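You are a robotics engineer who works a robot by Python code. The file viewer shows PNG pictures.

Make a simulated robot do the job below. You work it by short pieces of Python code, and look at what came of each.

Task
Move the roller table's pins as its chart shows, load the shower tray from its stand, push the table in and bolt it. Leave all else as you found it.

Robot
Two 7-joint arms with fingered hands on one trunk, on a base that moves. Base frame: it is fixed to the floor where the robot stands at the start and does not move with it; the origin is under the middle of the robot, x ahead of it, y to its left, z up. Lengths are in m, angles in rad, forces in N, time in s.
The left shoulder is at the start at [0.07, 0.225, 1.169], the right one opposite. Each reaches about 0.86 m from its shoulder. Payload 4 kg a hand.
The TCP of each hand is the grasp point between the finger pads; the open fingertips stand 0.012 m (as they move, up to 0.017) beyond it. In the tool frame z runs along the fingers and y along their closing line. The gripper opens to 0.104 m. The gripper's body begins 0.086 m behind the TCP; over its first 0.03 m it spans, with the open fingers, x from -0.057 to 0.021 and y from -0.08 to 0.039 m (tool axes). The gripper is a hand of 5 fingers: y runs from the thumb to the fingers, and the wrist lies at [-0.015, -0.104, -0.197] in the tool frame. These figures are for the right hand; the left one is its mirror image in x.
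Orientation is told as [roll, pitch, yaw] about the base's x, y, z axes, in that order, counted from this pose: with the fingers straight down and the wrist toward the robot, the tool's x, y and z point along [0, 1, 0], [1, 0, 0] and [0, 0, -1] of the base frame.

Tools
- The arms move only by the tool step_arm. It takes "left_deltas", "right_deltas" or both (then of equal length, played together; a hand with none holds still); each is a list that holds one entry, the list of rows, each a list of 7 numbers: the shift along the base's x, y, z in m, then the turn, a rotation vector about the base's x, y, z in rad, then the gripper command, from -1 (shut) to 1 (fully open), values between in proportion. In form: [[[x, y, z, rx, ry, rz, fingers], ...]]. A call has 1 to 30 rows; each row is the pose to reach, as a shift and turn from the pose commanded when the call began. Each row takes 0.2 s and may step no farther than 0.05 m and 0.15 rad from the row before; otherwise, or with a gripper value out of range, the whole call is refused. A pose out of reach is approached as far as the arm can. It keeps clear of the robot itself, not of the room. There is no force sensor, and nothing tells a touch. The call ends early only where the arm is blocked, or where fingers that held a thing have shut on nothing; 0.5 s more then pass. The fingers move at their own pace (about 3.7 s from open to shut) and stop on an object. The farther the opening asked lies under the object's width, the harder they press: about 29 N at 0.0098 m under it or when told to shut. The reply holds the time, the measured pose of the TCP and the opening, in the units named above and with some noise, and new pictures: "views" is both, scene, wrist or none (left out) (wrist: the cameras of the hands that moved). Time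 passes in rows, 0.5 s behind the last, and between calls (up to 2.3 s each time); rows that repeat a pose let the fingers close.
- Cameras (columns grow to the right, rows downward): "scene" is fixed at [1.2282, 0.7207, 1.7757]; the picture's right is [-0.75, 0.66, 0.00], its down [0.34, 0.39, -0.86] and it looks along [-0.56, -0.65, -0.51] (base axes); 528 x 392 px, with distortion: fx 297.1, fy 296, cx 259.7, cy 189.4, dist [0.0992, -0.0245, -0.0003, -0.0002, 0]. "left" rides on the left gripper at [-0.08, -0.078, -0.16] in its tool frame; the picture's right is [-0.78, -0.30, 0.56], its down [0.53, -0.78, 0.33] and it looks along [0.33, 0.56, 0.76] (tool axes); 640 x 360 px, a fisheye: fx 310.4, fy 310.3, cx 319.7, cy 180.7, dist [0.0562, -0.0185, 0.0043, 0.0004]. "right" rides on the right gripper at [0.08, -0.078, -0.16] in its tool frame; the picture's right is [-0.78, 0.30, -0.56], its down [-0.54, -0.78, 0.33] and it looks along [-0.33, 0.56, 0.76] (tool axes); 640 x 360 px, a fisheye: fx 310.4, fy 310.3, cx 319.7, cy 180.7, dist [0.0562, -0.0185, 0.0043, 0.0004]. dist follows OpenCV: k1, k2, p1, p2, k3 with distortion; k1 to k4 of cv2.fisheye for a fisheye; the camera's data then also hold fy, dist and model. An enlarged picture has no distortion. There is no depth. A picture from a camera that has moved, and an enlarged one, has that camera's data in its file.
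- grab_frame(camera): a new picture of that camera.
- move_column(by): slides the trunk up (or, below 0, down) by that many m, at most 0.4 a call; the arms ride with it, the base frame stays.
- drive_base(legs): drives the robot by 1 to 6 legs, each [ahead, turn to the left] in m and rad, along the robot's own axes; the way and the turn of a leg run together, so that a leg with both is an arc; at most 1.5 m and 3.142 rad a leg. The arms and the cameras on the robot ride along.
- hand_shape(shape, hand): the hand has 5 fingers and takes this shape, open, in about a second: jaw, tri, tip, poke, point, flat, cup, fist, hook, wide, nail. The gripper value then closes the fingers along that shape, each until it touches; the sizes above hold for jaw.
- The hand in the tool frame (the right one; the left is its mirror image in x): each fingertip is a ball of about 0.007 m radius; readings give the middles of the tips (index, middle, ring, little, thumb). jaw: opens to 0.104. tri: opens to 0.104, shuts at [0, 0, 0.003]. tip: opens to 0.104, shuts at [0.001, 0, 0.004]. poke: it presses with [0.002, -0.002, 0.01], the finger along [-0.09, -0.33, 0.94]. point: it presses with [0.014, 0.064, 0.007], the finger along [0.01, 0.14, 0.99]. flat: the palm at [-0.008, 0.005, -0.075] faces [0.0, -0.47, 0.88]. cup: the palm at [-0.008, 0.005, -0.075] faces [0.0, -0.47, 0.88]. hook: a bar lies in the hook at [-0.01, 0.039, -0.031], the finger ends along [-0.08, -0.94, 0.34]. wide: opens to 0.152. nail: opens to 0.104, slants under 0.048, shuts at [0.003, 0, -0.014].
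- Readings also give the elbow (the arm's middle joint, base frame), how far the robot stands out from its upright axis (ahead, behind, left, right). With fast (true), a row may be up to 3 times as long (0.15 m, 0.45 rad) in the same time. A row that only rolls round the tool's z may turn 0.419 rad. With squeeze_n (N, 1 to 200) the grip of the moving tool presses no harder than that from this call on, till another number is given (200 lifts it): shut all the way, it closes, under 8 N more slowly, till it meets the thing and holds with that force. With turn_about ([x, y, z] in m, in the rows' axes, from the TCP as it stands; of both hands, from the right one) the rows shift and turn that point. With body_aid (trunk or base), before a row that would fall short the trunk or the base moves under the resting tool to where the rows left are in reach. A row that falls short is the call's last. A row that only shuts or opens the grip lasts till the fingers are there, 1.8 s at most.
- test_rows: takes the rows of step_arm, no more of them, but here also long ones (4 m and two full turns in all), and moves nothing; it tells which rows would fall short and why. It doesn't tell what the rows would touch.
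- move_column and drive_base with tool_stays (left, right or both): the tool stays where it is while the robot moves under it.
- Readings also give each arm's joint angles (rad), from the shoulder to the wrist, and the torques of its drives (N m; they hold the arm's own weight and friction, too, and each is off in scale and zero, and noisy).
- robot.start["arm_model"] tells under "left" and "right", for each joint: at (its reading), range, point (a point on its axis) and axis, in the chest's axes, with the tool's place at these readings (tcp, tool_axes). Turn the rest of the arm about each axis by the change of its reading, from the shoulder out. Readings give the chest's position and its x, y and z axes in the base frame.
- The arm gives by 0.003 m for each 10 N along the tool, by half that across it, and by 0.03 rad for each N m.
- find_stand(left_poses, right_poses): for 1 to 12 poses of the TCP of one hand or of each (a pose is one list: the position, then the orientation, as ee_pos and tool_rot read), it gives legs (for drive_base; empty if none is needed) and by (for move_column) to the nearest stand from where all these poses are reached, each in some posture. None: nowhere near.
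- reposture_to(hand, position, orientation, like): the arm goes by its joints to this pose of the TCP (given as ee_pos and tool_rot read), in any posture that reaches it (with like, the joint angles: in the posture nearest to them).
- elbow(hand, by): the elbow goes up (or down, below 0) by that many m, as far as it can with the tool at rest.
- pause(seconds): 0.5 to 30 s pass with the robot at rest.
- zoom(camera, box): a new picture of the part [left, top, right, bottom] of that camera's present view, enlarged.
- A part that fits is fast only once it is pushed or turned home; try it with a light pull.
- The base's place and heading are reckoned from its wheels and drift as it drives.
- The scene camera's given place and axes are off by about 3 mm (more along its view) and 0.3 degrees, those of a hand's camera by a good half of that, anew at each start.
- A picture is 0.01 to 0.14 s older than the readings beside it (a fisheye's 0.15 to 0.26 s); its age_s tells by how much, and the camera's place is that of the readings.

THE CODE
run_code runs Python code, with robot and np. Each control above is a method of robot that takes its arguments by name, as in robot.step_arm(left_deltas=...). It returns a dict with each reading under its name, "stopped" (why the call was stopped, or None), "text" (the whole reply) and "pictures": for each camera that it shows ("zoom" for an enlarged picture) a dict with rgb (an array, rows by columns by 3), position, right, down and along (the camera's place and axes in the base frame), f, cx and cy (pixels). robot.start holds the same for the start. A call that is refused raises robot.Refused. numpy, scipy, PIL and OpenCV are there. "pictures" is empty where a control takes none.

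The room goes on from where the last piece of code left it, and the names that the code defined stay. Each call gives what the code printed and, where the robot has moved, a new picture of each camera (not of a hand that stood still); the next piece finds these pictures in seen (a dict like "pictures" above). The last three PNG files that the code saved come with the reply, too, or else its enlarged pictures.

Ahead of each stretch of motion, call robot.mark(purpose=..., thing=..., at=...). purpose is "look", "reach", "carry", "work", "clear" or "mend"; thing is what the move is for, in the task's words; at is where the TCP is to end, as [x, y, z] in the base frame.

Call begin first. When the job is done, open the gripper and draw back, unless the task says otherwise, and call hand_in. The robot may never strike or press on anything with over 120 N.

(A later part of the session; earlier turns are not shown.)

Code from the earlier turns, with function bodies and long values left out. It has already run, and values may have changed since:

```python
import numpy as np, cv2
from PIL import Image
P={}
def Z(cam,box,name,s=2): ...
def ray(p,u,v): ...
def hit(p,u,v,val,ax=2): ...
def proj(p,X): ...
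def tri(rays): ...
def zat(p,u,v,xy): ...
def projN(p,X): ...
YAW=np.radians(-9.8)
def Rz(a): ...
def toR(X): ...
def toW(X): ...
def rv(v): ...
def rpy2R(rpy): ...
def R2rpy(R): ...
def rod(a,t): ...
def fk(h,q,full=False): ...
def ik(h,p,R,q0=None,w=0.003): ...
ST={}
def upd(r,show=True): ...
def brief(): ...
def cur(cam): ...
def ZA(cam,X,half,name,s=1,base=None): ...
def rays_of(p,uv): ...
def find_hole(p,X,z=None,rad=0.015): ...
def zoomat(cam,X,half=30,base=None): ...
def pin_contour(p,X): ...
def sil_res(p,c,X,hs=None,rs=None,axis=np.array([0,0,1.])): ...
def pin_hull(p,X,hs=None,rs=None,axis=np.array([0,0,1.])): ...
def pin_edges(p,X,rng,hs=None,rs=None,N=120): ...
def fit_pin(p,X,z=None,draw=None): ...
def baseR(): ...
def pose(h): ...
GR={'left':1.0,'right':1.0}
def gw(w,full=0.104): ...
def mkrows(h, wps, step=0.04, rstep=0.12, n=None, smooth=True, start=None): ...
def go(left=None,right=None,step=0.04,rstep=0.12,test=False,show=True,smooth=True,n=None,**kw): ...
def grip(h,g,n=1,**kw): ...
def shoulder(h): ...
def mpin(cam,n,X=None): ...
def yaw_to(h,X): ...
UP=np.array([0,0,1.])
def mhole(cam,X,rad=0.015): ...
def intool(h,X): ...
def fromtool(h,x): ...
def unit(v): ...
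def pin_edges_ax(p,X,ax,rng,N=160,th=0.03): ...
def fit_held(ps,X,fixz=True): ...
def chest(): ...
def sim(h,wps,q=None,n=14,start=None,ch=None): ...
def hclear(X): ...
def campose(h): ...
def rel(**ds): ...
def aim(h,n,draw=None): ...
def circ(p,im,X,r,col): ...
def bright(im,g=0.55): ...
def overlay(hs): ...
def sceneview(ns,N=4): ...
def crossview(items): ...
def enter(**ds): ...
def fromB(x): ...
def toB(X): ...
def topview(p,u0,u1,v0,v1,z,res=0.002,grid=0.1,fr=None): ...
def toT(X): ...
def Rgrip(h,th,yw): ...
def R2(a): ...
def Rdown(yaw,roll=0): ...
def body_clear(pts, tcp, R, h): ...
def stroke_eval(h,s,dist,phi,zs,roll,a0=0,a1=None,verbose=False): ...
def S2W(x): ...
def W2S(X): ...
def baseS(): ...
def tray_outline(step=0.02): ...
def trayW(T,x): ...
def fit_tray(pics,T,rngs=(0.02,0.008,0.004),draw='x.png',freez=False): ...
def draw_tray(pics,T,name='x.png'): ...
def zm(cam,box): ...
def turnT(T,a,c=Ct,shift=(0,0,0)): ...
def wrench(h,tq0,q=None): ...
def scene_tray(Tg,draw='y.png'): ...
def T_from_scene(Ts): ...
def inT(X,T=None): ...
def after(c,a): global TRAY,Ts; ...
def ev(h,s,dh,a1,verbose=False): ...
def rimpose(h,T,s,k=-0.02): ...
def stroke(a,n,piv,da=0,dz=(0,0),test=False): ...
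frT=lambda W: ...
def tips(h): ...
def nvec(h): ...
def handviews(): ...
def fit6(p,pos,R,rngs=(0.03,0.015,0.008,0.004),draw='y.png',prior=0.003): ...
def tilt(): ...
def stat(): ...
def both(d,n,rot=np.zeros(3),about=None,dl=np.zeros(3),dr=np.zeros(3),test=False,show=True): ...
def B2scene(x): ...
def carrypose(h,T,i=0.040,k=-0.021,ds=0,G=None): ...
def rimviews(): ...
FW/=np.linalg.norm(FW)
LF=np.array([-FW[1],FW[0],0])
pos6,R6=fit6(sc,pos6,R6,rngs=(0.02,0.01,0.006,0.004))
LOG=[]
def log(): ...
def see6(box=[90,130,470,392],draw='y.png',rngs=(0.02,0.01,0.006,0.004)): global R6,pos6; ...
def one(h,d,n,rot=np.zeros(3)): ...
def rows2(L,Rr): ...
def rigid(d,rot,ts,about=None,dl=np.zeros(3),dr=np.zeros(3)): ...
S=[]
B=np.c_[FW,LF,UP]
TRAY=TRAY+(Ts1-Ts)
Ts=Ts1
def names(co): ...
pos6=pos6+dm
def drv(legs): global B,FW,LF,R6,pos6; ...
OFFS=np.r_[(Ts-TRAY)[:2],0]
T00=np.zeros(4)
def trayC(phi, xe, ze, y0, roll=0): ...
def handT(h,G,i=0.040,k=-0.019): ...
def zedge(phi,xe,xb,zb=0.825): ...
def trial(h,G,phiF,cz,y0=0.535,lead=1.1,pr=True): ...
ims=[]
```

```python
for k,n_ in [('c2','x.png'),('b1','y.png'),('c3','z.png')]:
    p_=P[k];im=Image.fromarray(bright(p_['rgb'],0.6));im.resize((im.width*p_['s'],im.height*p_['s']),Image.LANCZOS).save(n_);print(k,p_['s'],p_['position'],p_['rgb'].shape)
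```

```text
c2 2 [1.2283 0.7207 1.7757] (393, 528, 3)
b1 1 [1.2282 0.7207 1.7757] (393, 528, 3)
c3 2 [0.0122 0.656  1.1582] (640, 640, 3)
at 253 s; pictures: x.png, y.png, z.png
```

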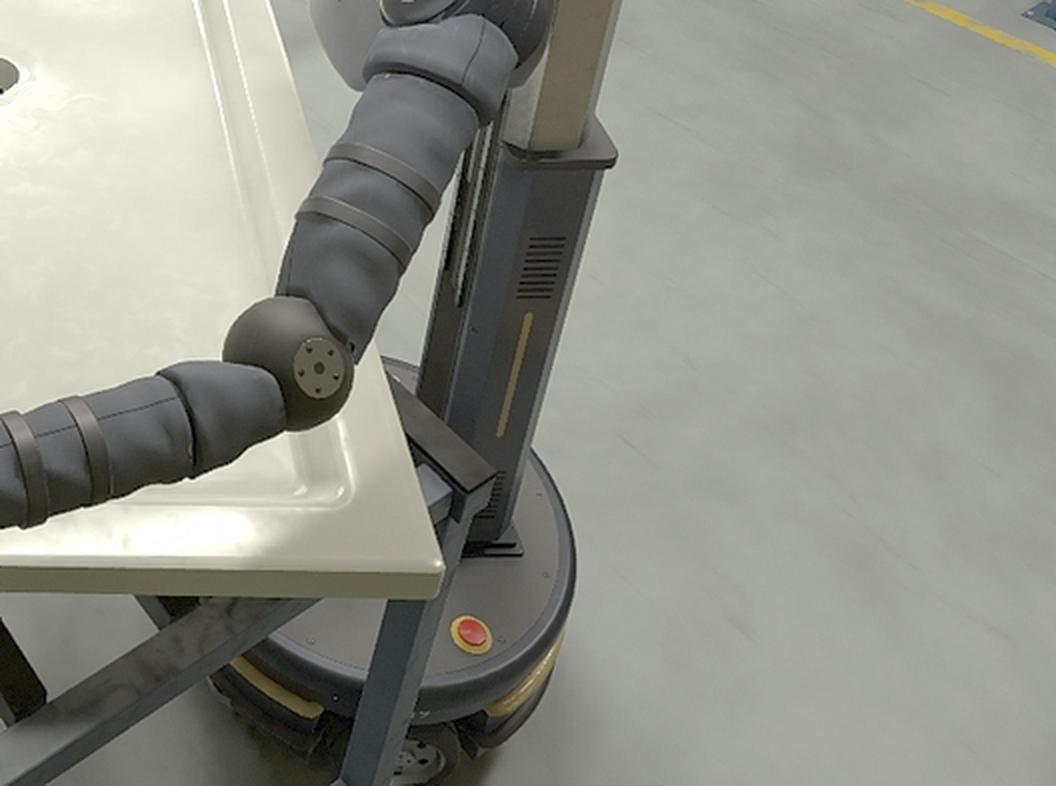

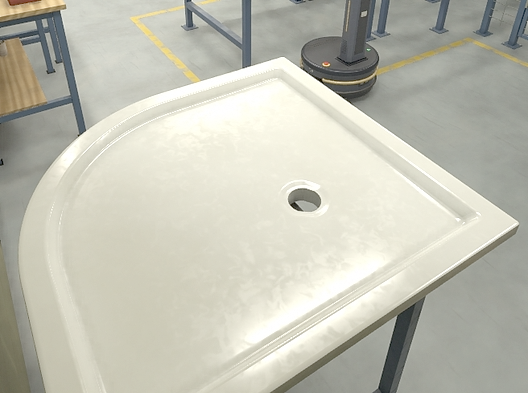

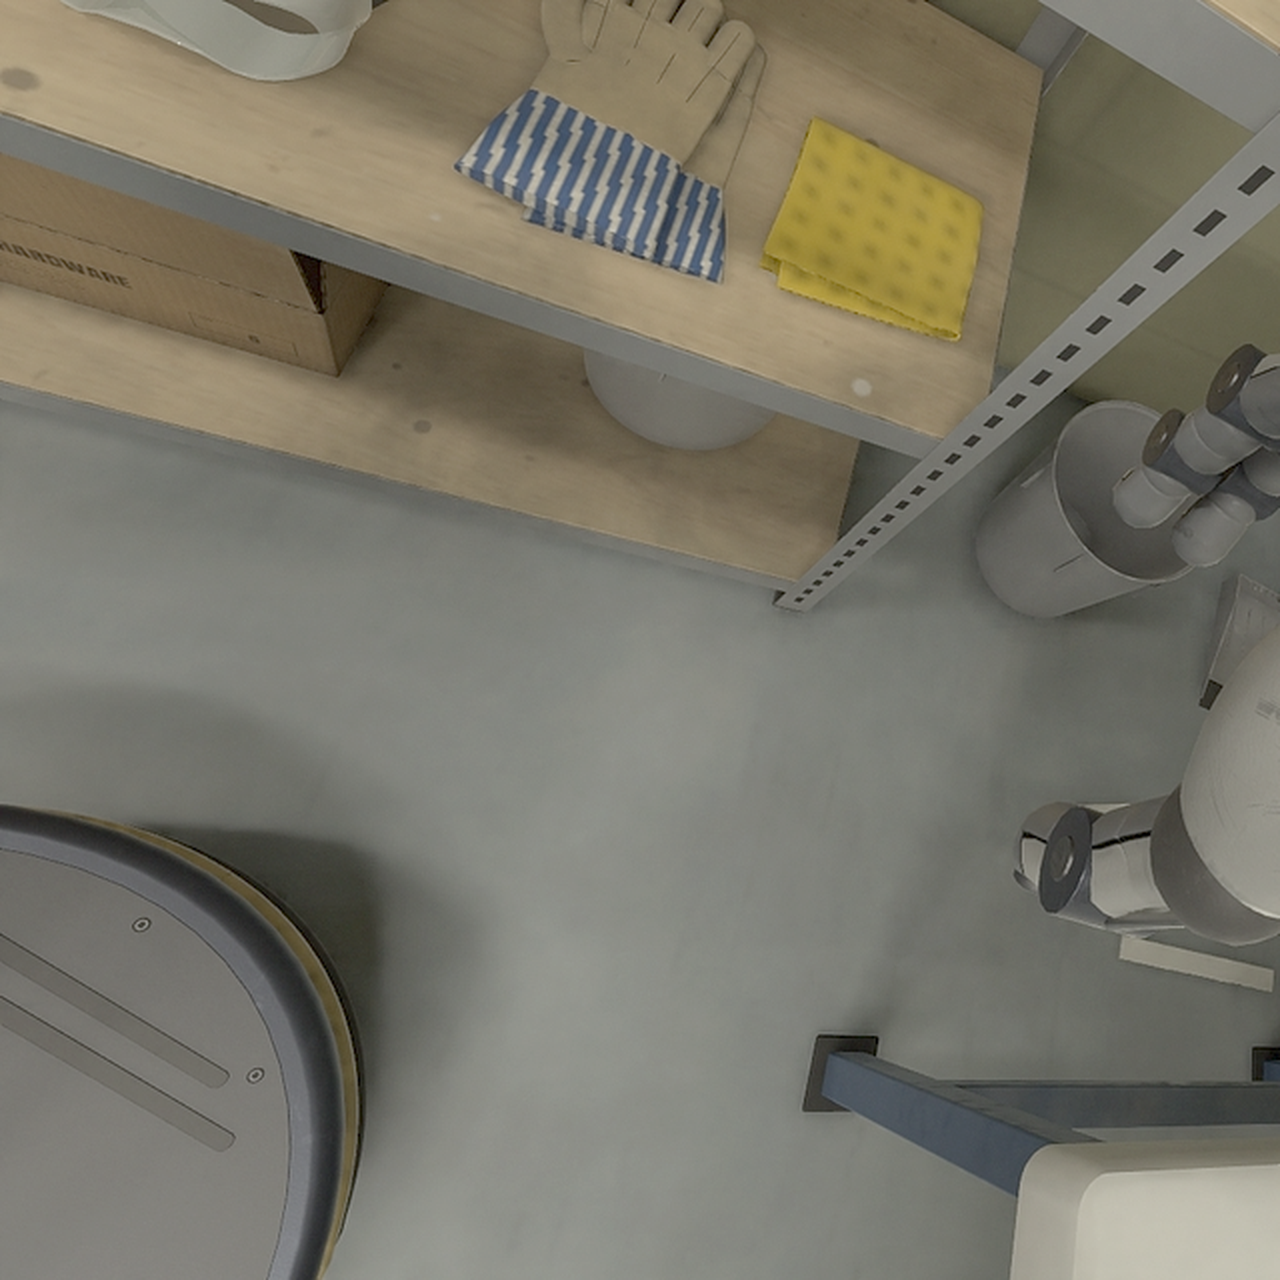

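```python
sb=zm('scene',[290,330,400,392])
b_=np.array(ST['robot x, y, heading']);bt=np.r_[b_[:2],0]+OFFS;hd=b_[2]+(Ts[3]-TRAY[3]);print(bt,hd,toR(bt),np.degrees(hd-YAW))
frB=lambda W:np.array(W)@Rz(hd).T+bt
a_=topview(sb,-0.35,0.35,-0.35,0.35,0.28,res=0.001,grid=0.05,fr=frB)
c2=dict(P['c2']);c2['s']=1
b2_=topview(c2,-0.35,0.35,-0.40,0.30,0.28,res=0.001,grid=0.05,fr=frB)
Image.fromarray(bright(np.hstack([a_[:700,:700],b2_[:700,:700]]),0.55)).save('x.png')
# true robot axis from the tray and the hands
for h,pt_ in [('left',[1.0057,-0.5249,0]),('right',[0.0387,-0.4684,-0.004])]: print(h,pos6+R6@np.array(pt_)-pose(h)[0])
print(OFFS)
```

```text
[0.1562 0.187  0.    ] -0.6660213642912582 [0.1221 0.2109 0.    ] -28.360213239434213
left [ 0.0372 -0.0437 -0.0013]
right [ 0.0261 -0.0306  0.0014]
[ 0.0259 -0.0267  0.    ]
at 253 s; pictures: x.png
```

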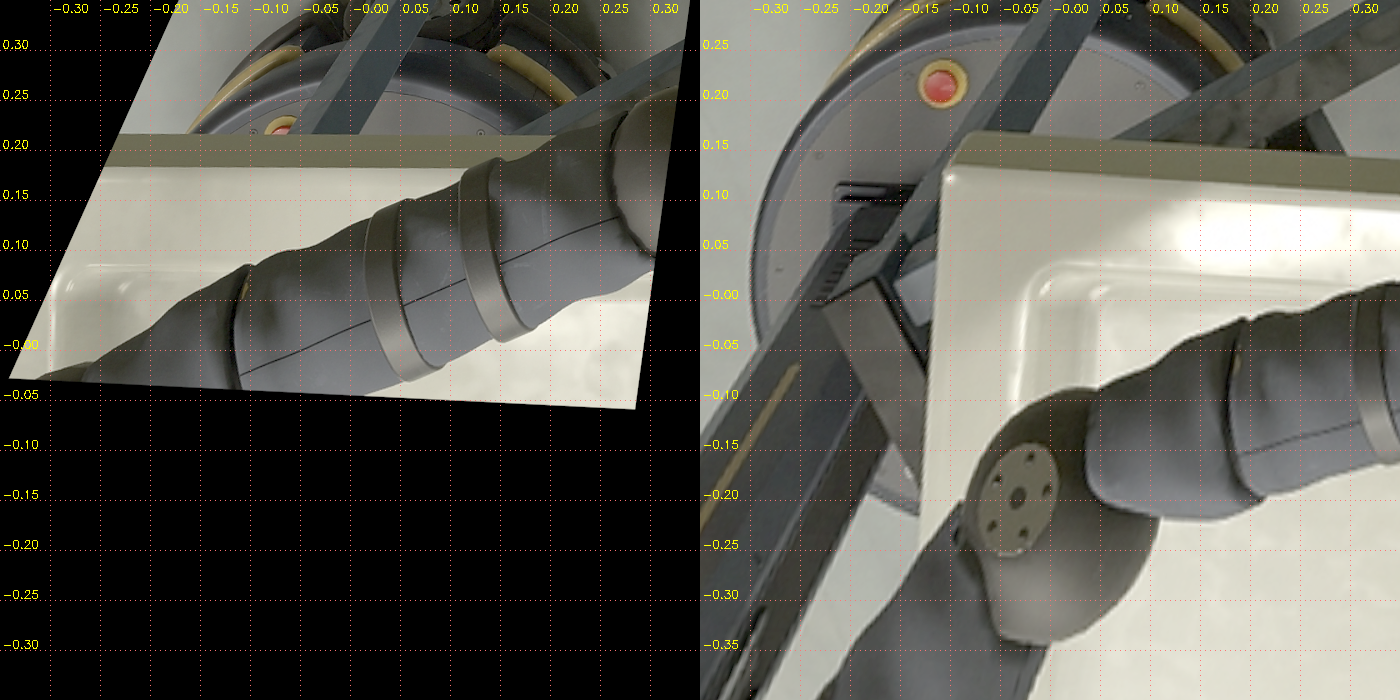

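```python
def T_from_hands(pl,pr,z=0.892):
    a=pose('left')[0]-pose('right')[0];b=np.array(pl)-np.array(pr);yaw=np.arctan2(a[1],a[0])-np.arctan2(b[1],b[0])
    o=(pose('left')[0]+pose('right')[0])/2-Rz(yaw)@(np.array(pl)+np.array(pr))/2;print('span',np.linalg.norm(a[:2]),np.linalg.norm(b[:2]));return np.r_[o[:2],z,yaw]
robot.mark(purpose="mend",thing="shower tray",at=[float(x) for x in pose('right')[0]-UP*0.01])
rows2([-UP*z_ for z_ in (0.014,0.021,0.024)],[-UP*z_ for z_ in (0.015,0.023,0.027)])
TRAY=T_from_hands([1.0057,-0.5249,0],[0.0387,-0.4684,0]);print(TRAY)
Ts=scene_tray(np.r_[pos6[:2],0.892,0.8998],draw=None);print(Ts)
for h in GR: print(h,inT(pose(h)[0]),[t[1] for t in ST[h+'_fingertips']])
rimviews()
```

```text
t 254.1 stopped None base [0.1304, 0.2136, -0.651] chest [0.1336, 0.2158, 1.2387]
left [0.8265, 0.3146, 0.8859] [-0.571, 1.166, 0.595] w 0.0422 elbow [0.545, 0.5455, 1.0836] q [0.244, 1.059, -0.119, 1.091, 1.676, -1.396, 1.271] tq [7.16, 9.04, 6.16, 6.61, 2.24, -1.18, -0.09]
right [0.1921, -0.4221, 0.8839] [0.587, 1.199, -1.98] w 0.0295 elbow [-0.0981, -0.1944, 1.0122] q [-0.096, 0.794, 0.457, 1.428, 1.384, -1.574, 1.435] tq [6.09, 19.87, 2.74, 8.65, 1.73, -0.25, -0.35]
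tilt (0.0013, -0.0004) col [-0.733, 0.207] hands in chest [array([ 0.4909,  0.4995, -0.3519]), array([ 0.4344, -0.4711, -0.3544])]
wrench [array([ -5.6, -13.5,   8.6,   1. ,   0.1,   0.5]), array([-3.5, 13.9,  6.1, -1.5, -0.2, -0.9])]
span 0.9722089538777146 0.9686491883029688
[-0.2024 -0.1671  0.892   0.9182]
scene: C [0.5183 0.0209 0.892 ] yaw 61.352182462892635 [103] 0.00013825743388032468
[-0.1738 -0.1929  0.892   0.8998]
left [ 1.0075 -0.525  -0.0061] [0.0421, 0.0123, 0.0249, 0.056, -0.0135]
right [ 0.0369 -0.4683 -0.0081] [0.0235, 0.0076, 0.0159, 0.055, -0.0171]
at 254 s; pictures: scene, right, left, z.png
```

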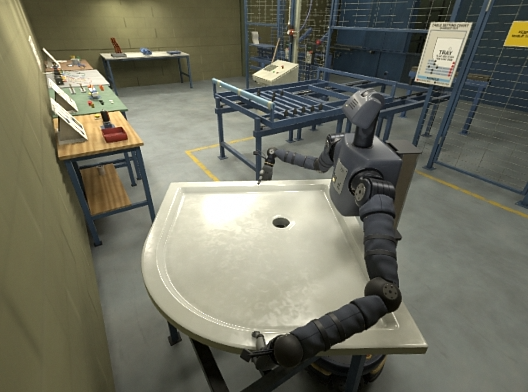

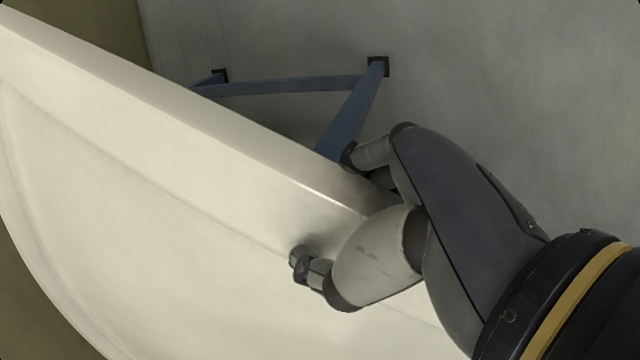

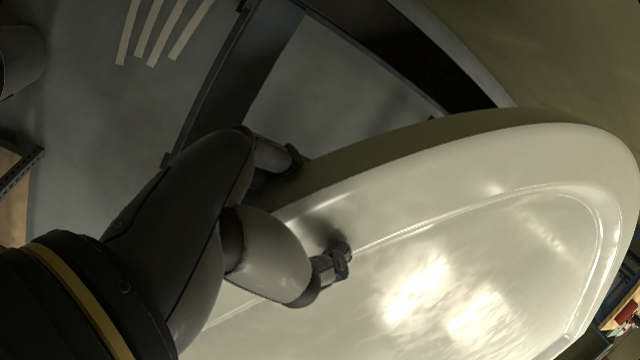

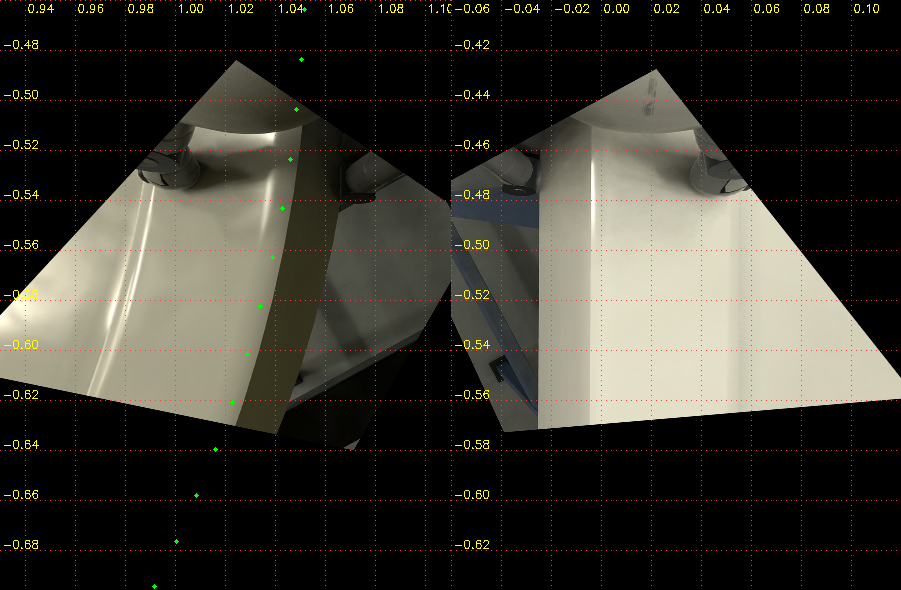

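```python
GP={'left':{'th':36,'yw':22,'s':0.531},'right':{'th':37,'yw':22,'s':0.476}}
TG={'left':carrypose('left',TRAY,i=0.044,k=-0.019),'right':carrypose('right',TRAY,i=0.040,k=-0.021)}
for h in GR: print(h,inT(TG[h][0]))
robot.mark(purpose="mend",thing="shower tray",at=[float(x) for x in TG['right'][0]])
grip('both',gw(0.085))
go(left=[(TG['left'][0],TG['left'][1],gw(0.10))],right=[(TG['right'][0],TG['right'][1],gw(0.10))],n=6)
log();stat()
for h in GR: print(h,inT(pose(h)[0]),'\n',tips(h))
rimviews();handviews()
```

```text
left [ 1.0046 -0.531  -0.019 ]
right [ 0.037 -0.476 -0.021]
t 255.8 stopped None base [0.1304, 0.2136, -0.651] chest [0.1332, 0.2163, 1.2382]
left [0.826, 0.3137, 0.8877] [-0.537, 1.143, 0.62] w 0.0893 elbow [0.5445, 0.5467, 1.0879] q [0.237, 1.07, -0.124, 1.122, 1.658, -1.389, 1.295] tq [7.1, 9.52, 7.54, 3.49, 1.89, -0.08, 0.13]
right [0.193, -0.4224, 0.8845] [0.561, 1.165, -2.004] w 0.0841 elbow [-0.1002, -0.1931, 1.0113] q [-0.108, 0.796, 0.456, 1.466, 1.358, -1.564, 1.457] tq [6.0, 20.75, 4.42, 5.98, 1.77, 0.17, 0.03]
t 257.5 stopped None base [0.1304, 0.2136, -0.651] chest [0.1318, 0.2154, 1.2382]
left [0.8285, 0.3104, 0.8761] [-0.384, 0.939, 0.809] w 0.0956 elbow [0.543, 0.5584, 1.0971] q [0.194, 1.122, -0.18, 1.307, 1.471, -1.269, 1.515] tq [6.84, 8.68, 7.0, 3.64, 1.55, 0.71, 0.19]
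right [0.1973, -0.4275, 0.8717] [0.379, 0.928, -2.228] w 0.096 elbow [-0.1098, -0.1947, 1.0201] q [-0.143, 0.827, 0.379, 1.635, 1.127, -1.499, 1.658] tq [5.98, 18.33, 4.22, 6.29, 1.54, 0.78, 0.03]
tilt (-0.0002, 0.0006) col [-0.733, 0.207] hands in chest [array([ 0.4957,  0.4985, -0.3625]), array([ 0.4425, -0.4711, -0.3663])]
wrench [array([-0.6, -5.8,  1.7,  0.1, -0.4,  0.4]), array([-3.5,  7.4,  1.7, -0.3, -1.1, -0.8])]
left [ 1.0054 -0.5291 -0.0159] 
 [[ 1.0379 -0.5396 -0.0621]
 [ 1.0335 -0.5232 -0.0667]
 [ 1.0346 -0.5057 -0.0695]
 [ 1.0448 -0.4865 -0.0616]
 [ 0.9704 -0.5257  0.0299]]
right [ 0.0358 -0.4757 -0.0203] 
 [[ 0.0039 -0.4827 -0.0654]
 [ 0.0075 -0.4673 -0.0701]
 [ 0.0097 -0.4502 -0.0725]
 [ 0.0017 -0.4288 -0.0649]
 [ 0.0718 -0.4764  0.024 ]]
at 258 s; pictures: scene, right, left, z.png, x.png
```

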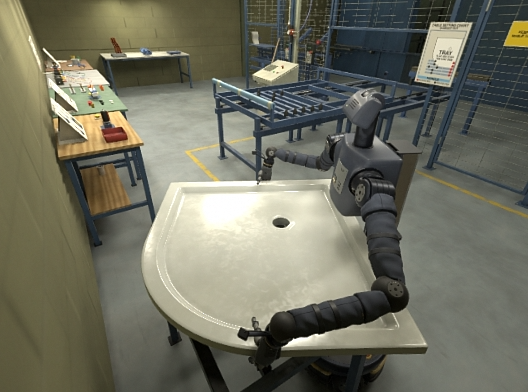

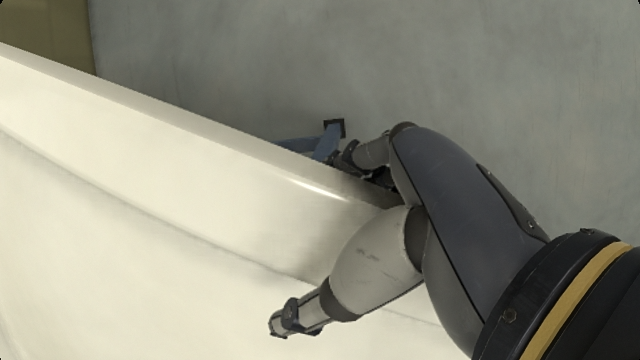

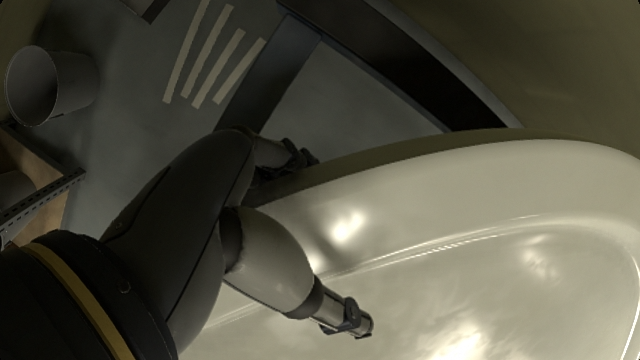

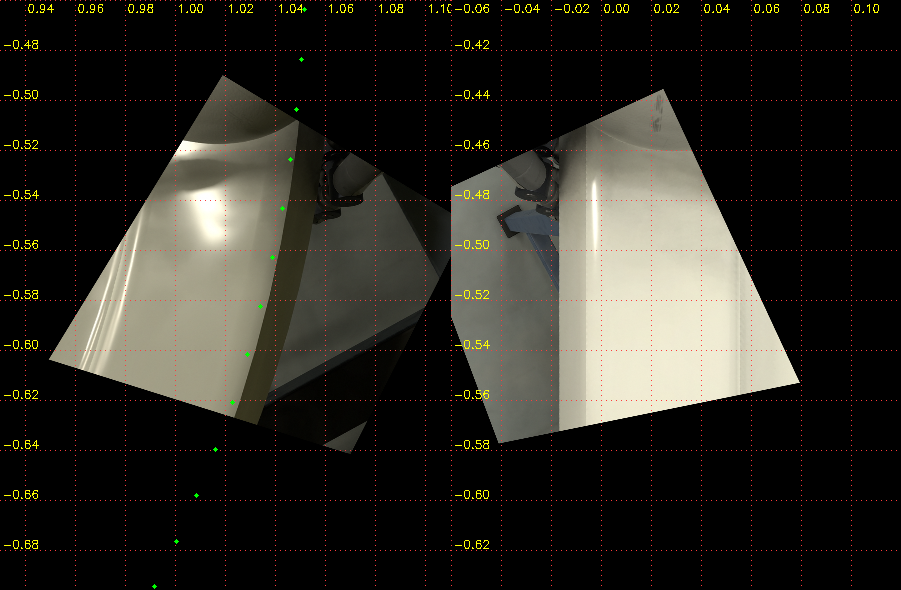

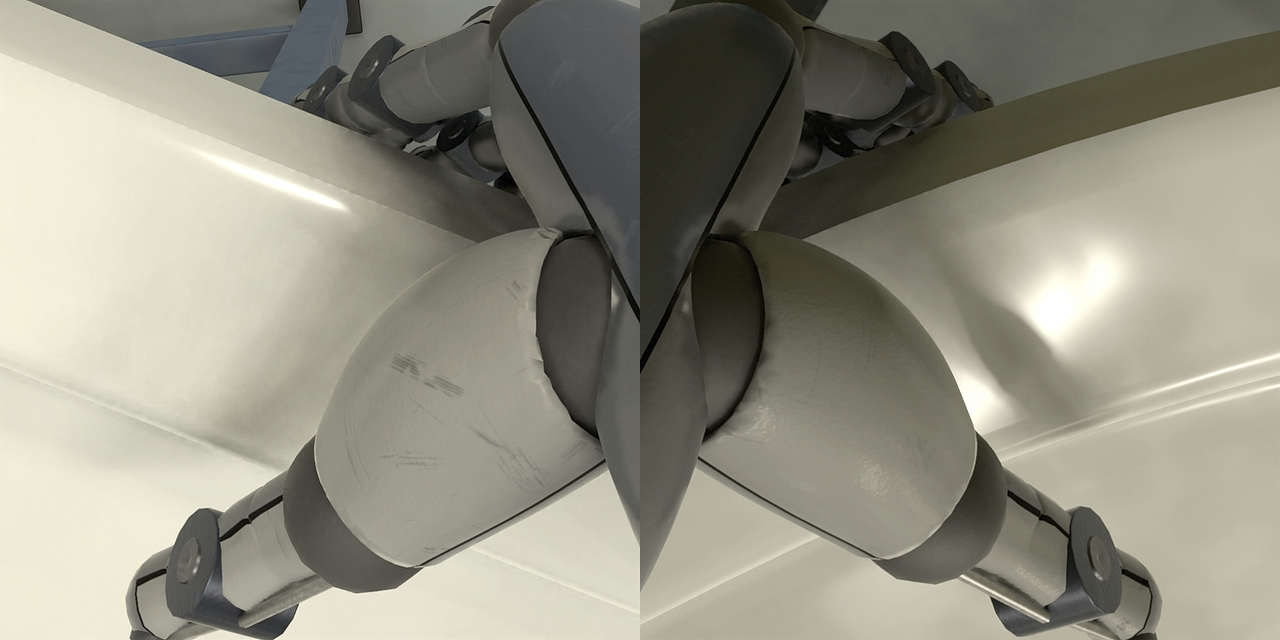

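```python
upd(robot.move_column(by=-0.05,tool_stays='both'),False)
grip('both',-1,2);log();stat()
for h in GR: print(h,inT(pose(h)[0]),'\n',tips(h),[t[1] for t in ST[h+'_fingertips']])
print(inT(np.r_[ST['robot x, y, heading'][:2],0.9]),TRAY[3]-np.pi/2-ST['robot x, y, heading'][2])
handviews()
```

```text
t 262.6 stopped None base [0.1304, 0.2136, -0.651] chest [0.1322, 0.2177, 1.1874]
left [0.8301, 0.31, 0.876] [-0.387, 0.95, 0.805] w 0.0385 elbow [0.5421, 0.5681, 1.0721] q [0.197, 1.197, -0.138, 1.382, 1.527, -1.335, 1.576] tq [5.92, 8.95, 7.81, 2.87, 1.24, 0.32, 0.05]
right [0.1983, -0.4268, 0.8723] [0.385, 0.925, -2.216] w 0.0558 elbow [-0.1137, -0.2051, 0.9857] q [-0.129, 0.885, 0.435, 1.709, 1.18, -1.593, 1.721] tq [5.32, 18.44, 4.06, 4.73, 0.96, 0.55, 0.16]
tilt (0.0001, -0.0004) col [-0.683, 0.257] hands in chest [array([ 0.4984,  0.4974, -0.3112]), array([ 0.444 , -0.4717, -0.3152])]
wrench [array([-3. , -3.7,  2.1, -0.1, -0.5,  0.2]), array([-3.3,  4.4, -1.3,  0. , -0.9, -0.7])]
left [ 1.006  -0.5307 -0.016 ] 
 [[ 1.0216 -0.54   -0.0421]
 [ 1.0083 -0.5224 -0.0314]
 [ 1.0135 -0.5066 -0.039 ]
 [ 1.0448 -0.4878 -0.0606]
 [ 0.9856 -0.5293  0.0084]] [0.0309, 0.0133, 0.0215, 0.0559, -0.0317]
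right [ 0.037  -0.4761 -0.0197] 
 [[ 0.0109 -0.4837 -0.0603]
 [ 0.0366 -0.4678 -0.034 ]
 [ 0.028  -0.4515 -0.0479]
 [ 0.0003 -0.4286 -0.0646]
 [ 0.0611 -0.4762  0.0074]] [0.0481, 0.0116, 0.0278, 0.0577, -0.0362]
[ 0.5045 -0.0333  0.008 ] -0.001562752891596686
at 263 s; pictures: scene, right, left, x.png
```

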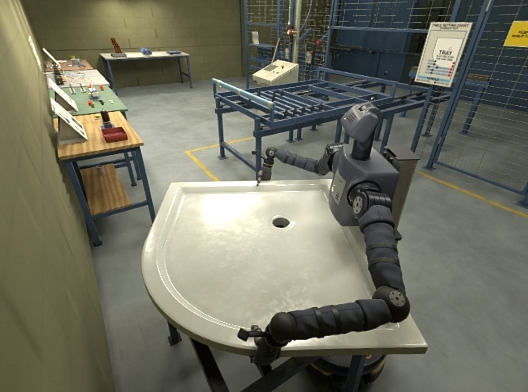

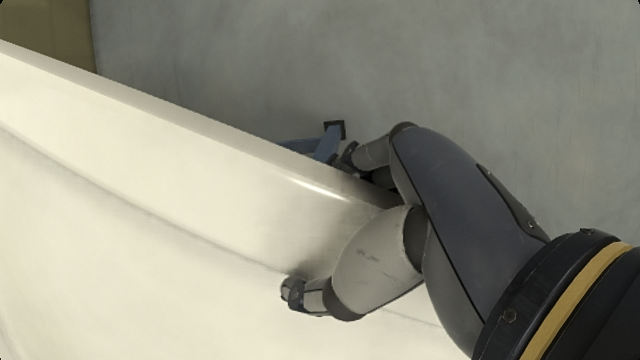

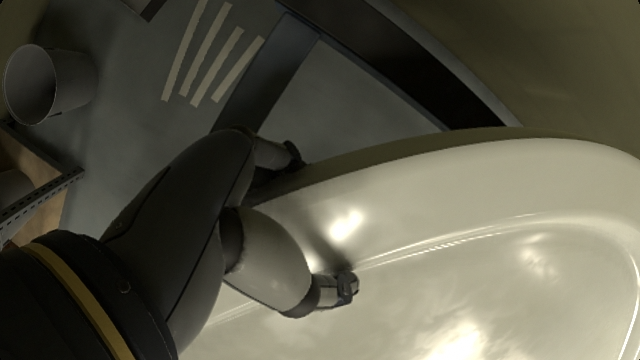

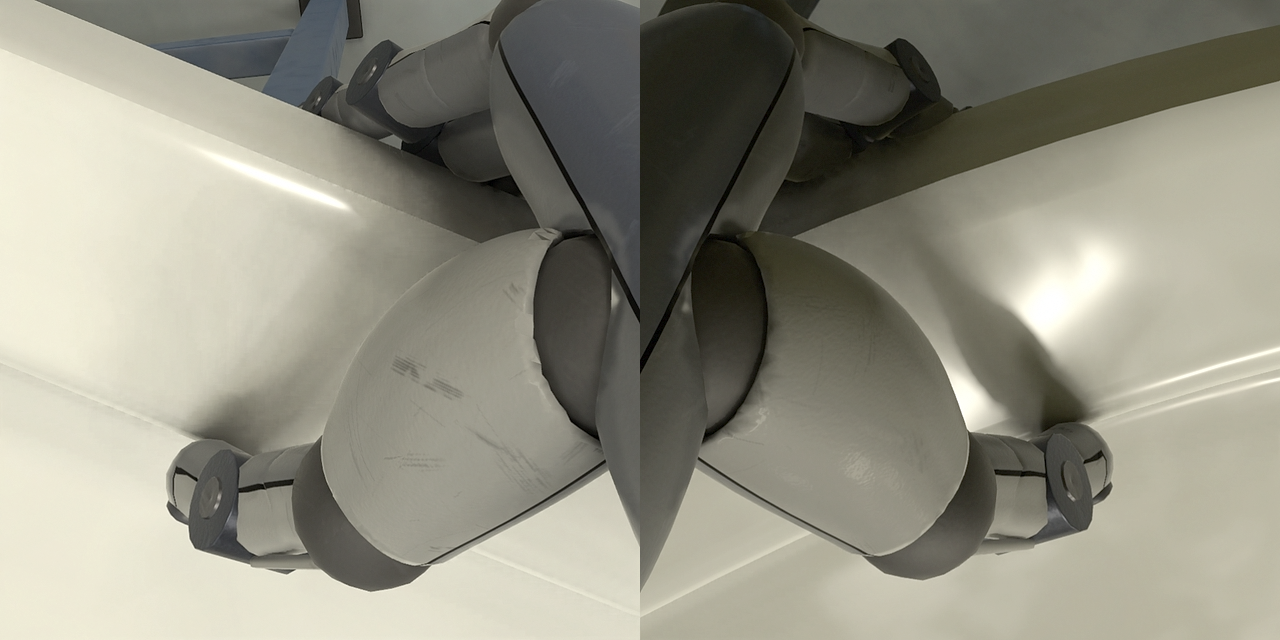

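```python
HT={h:(inT(pose(h)[0]),Rz(-TRAY[3])@pose(h)[1]) for h in GR}   # hand poses in the tray frame, unloaded
OFFS=np.r_[(Ts[:2]+(Rz(Ts[3])@inT(np.r_[ST['robot x, y, heading'][:2],0.9]))[:2])-np.array(ST['robot x, y, heading'][:2]),0];DYAW=Ts[3]-TRAY[3];print(OFFS,DYAW)
robot.mark(purpose="carry",thing="shower tray",at=[float(x) for x in pose('right')[0]+UP*0.025])
zz=np.array([6,13,21,29,37,44,50,53])/1000;ff=np.array([0,0,0.5,2,4,6,8,9])/1000;cl=np.array([1,2,2,2,2,2,2,2])/1000
rows2([UP*z_*0.98+FW*f_-LF*c_ for z_,f_,c_ in zip(zz,ff,cl)],[UP*z_+FW*f_+LF*c_ for z_,f_,c_ in zip(zz,ff,cl)])
pos6=pos6+UP*0.02+FW*0.008
for h in GR: print(h,B.T@(pose(h)[0]-np.array(LOG[-2][h+'_ee_pos'])),[t[1] for t in ST[h+'_fingertips']])
see6(rngs=(0.03,0.02,0.01,0.006,0.004));handviews()
```

```text
[ 0.0356 -0.0321  0.    ] -0.01847825333694375
t 264.7 stopped None base [0.1304, 0.2136, -0.651] chest [0.141, 0.2096, 1.1869]
left [0.8377, 0.3002, 0.9025] [-0.379, 1.007, 0.804] w 0.036 elbow [0.5527, 0.5623, 1.0774] q [0.272, 1.199, -0.129, 1.354, 1.574, -1.422, 1.571] tq [20.18, 16.77, 26.44, 14.32, 7.62, 2.47, -0.01]
right [0.2102, -0.4347, 0.9] [0.401, 0.993, -2.2] w 0.0463 elbow [-0.1065, -0.2123, 0.9898] q [-0.08, 0.902, 0.468, 1.693, 1.26, -1.656, 1.728] tq [23.71, 36.96, 15.22, 20.53, 7.99, 3.71, 0.15]
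tilt (0.0101, 0.0002) col [-0.683, 0.257] hands in chest [array([ 0.5013,  0.4951, -0.2794]), array([ 0.4492, -0.4699, -0.2823])]
wrench [array([-12.5, -18.4,  48.6,   1.3,  -1.9,   1.7]), array([ 0.4, 21.1, 57.5, -2.1,  1.3, -0.9])]
left [ 0.012  -0.0031  0.0265] [0.0356, 0.0195, 0.0268, 0.0592, -0.0206]
right [0.0142 0.001  0.0277] [0.0486, 0.0214, 0.0278, 0.0612, -0.0218]
n 138 res 0.00042 COM [ 0.5258 -0.0108  0.9103] slope x,y [0.0014 0.0035] corner z [0.9112 0.9126 0.9078 0.9096]
[-0.1628 -0.1988  0.9112] 0.8987952100442644
at 265 s; pictures: scene, right, left, y.png, x.png
```

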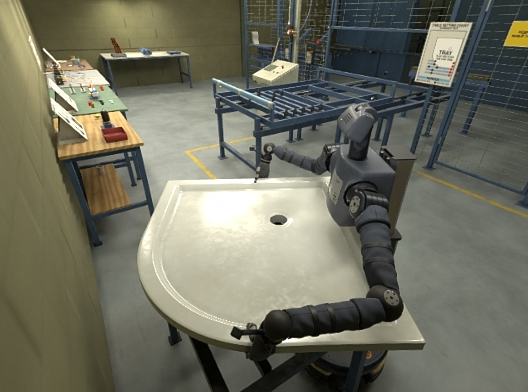

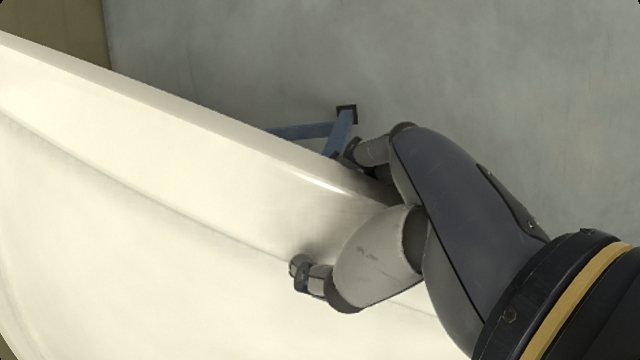

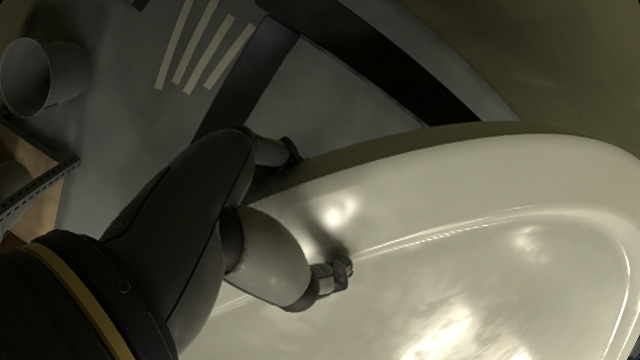

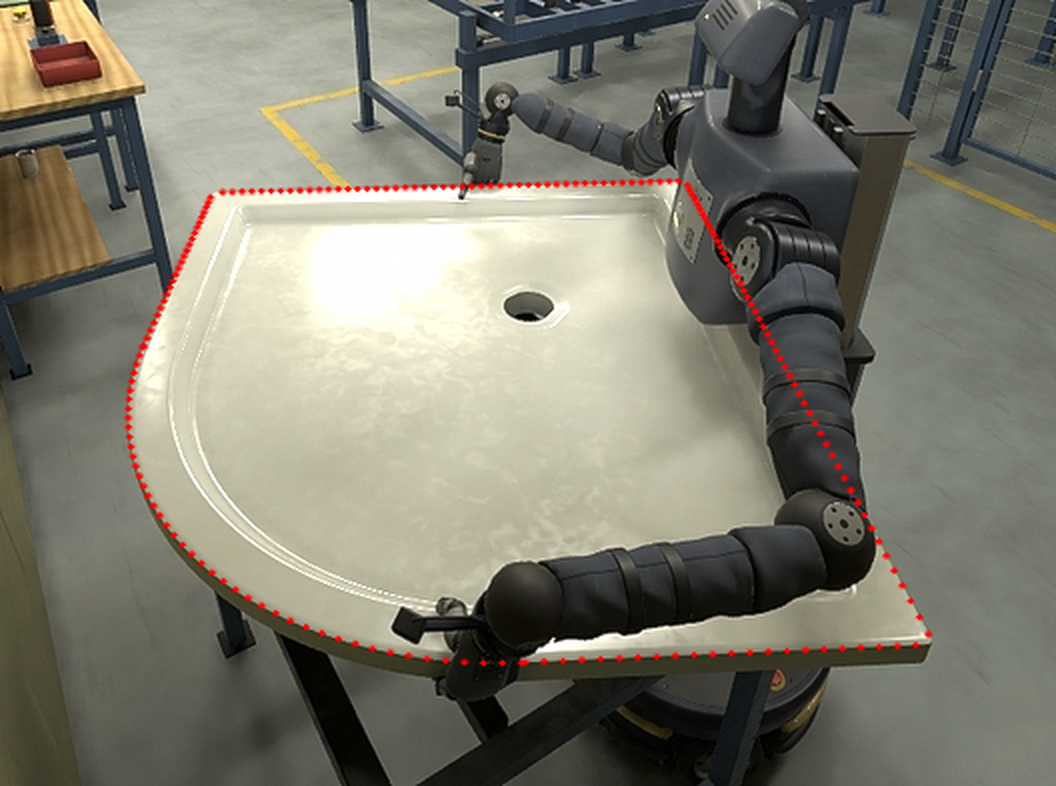

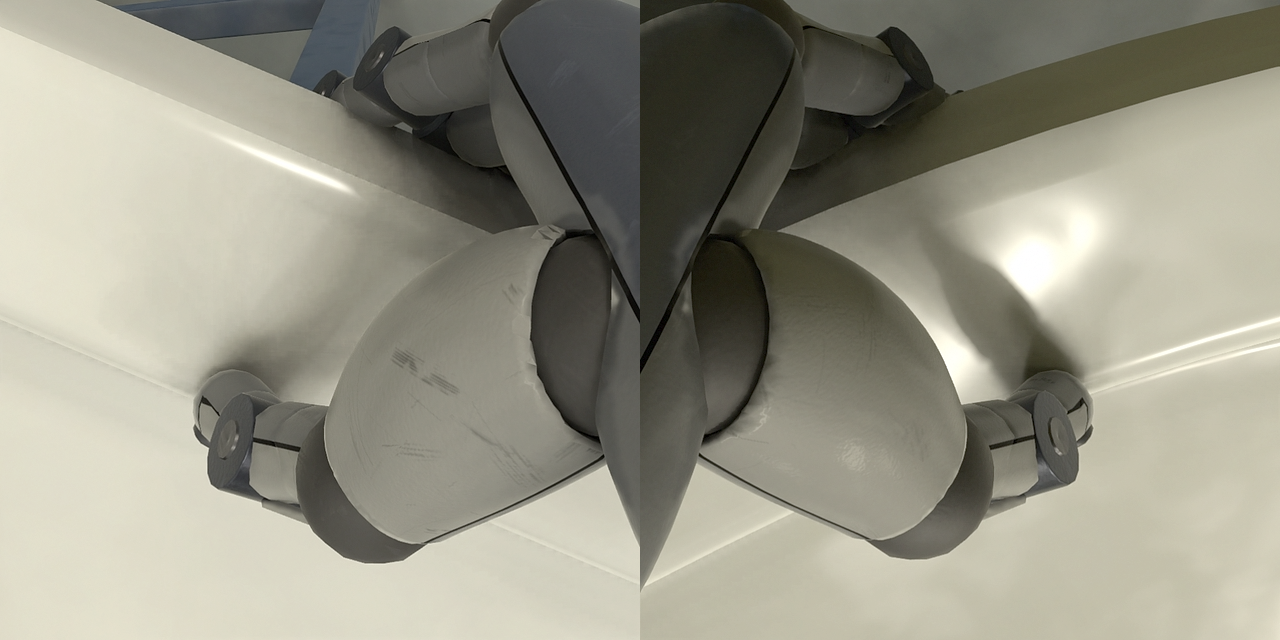

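```python
print('shelf post',toR(hit(P['c3'],790,610,0)),'stand leg',toR(hit(P['c3'],843,1073,0)))
def endTCP(legs,h='right'):
    x_,y_,a_=ST['robot x, y, heading'];l_=Rz(-a_)@(pose(h)[0]-[x_,y_,0])
    for d_,t_ in legs:
        ch_=d_*np.sinc(t_/2/np.pi);x_+=ch_*np.cos(a_+t_/2);y_+=ch_*np.sin(a_+t_/2);a_+=t_
    return [float(v) for v in Rz(a_)@l_+[x_,y_,0]]
legs=[[-0.085,0.497]]
robot.mark(purpose="carry",thing="shower tray",at=endTCP(legs))
drv(legs)
see6(box=[100,130,500,392],rngs=(0.04,0.02,0.01,0.006,0.004))
```

```text
shelf post [0.1183 1.0073 0.    ] stand leg [0.3  0.53 0.  ]
t 266.6 stopped stopped in leg 1: the robot was blocked; the commanded pose is now the measured one base [0.1306, 0.2166, -0.646] chest [0.1407, 0.2125, 1.1875]
left [0.8365, 0.3103, 0.9016] [-0.381, 1.008, 0.806] w 0.0352 elbow [0.5468, 0.5691, 1.074] q [0.269, 1.199, -0.127, 1.347, 1.58, -1.422, 1.559] tq [20.56, 16.64, 25.82, 15.25, 8.15, 2.18, 0.1]
right [0.2144, -0.4304, 0.8998] [0.401, 0.996, -2.189] w 0.0445 elbow [-0.1046, -0.2158, 0.9879] q [-0.079, 0.899, 0.468, 1.689, 1.264, -1.656, 1.728] tq [24.07, 37.54, 14.2, 21.5, 7.99, 3.53, 0.17]
tilt (0.0098, -0.0008) col [-0.683, 0.257] hands in chest [array([ 0.5008,  0.4959, -0.2806]), array([ 0.4475, -0.4699, -0.2837])]
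wrench [array([-12.6, -21.3,  49.5,   1.5,  -1.7,   1.8]), array([ 2.3, 24. , 58.3, -2.7,  1.8, -0.9])]
dt 1.9 moved 0.003 turn 0.005
['stopped in leg 1: the robot was blocked; the commanded pose is now the measured one']
[0.0356, 0.019, 0.0258, 0.0605, -0.0203]
[0.0486, 0.0222, 0.0268, 0.0615, -0.0192]
n 135 res 0.00037 COM [ 0.526  -0.0044  0.9099] slope x,y [0.0002 0.0141] corner z [0.9164 0.9167 0.9024 0.9049]
[-0.1604 -0.1996  0.9164] 0.9091827991185172
at 267 s; pictures: scene, right, left, y.png
```

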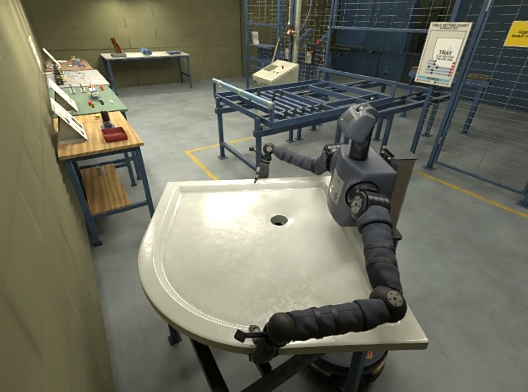

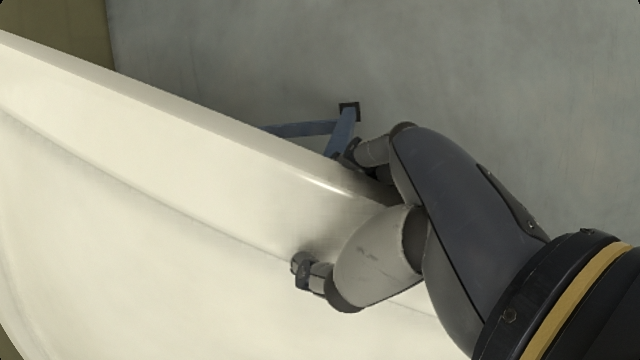

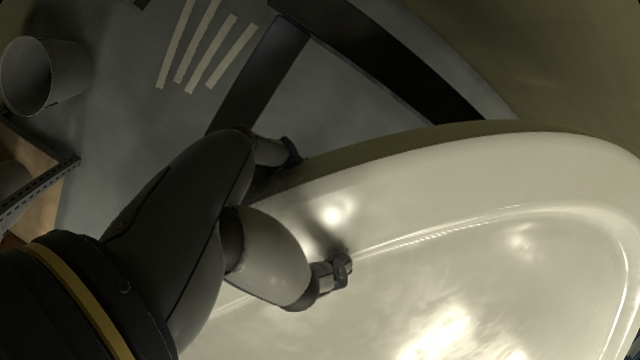

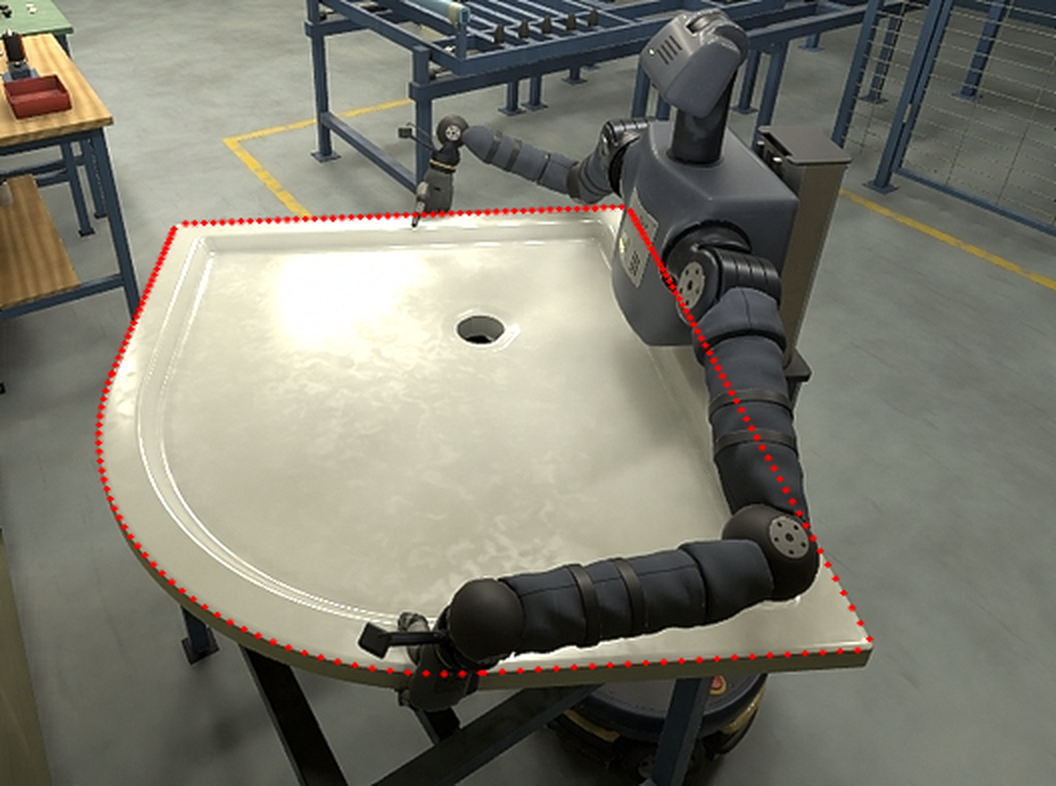

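```python
legs=[[-0.085,0.49]]
robot.mark(purpose="carry",thing="shower tray",at=endTCP(legs))
drv(legs)
see6(box=[100,130,500,392],rngs=(0.04,0.02,0.01,0.006,0.004))
```

```text
t 268.5 stopped stopped in leg 1: the robot was blocked; the commanded pose is now the measured one base [0.1317, 0.2211, -0.625] chest [0.1374, 0.2147, 1.187]
left [0.8301, 0.3257, 0.9018] [-0.384, 1.012, 0.824] w 0.0351 elbow [0.5386, 0.5787, 1.075] q [0.264, 1.201, -0.124, 1.346, 1.583, -1.421, 1.553] tq [20.38, 16.5, 25.88, 15.56, 8.35, 2.12, 0.09]
right [0.2245, -0.4262, 0.9002] [0.401, 1.001, -2.171] w 0.0435 elbow [-0.0983, -0.2173, 0.988] q [-0.075, 0.899, 0.464, 1.686, 1.267, -1.656, 1.726] tq [24.24, 37.03, 14.23, 21.81, 7.93, 3.61, 0.16]
tilt (0.0097, -0.001) col [-0.683, 0.257] hands in chest [array([ 0.4993,  0.4959, -0.2799]), array([ 0.4487, -0.4682, -0.283 ])]
wrench [array([-13. , -22.3,  49.8,   1.5,  -1.8,   1.9]), array([ 2.2, 24.7, 58.1, -2.9,  1.7, -1.1])]
dt 1.9 moved 0.0046 turn 0.021
['stopped in leg 1: the robot was blocked; the commanded pose is now the measured one']
[0.0356, 0.019, 0.0271, 0.0605, -0.0192]
[0.0451, 0.021, 0.0281, 0.0615, -0.0188]
n 133 res 0.00041 COM [0.527  0.0049 0.9093] slope x,y [-0.     0.014] corner z [0.9159 0.9159 0.902  0.9043]
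[-0.1557 -0.2037  0.9159] 0.9284109717012455
at 268 s; pictures: scene, right, left, y.png
```

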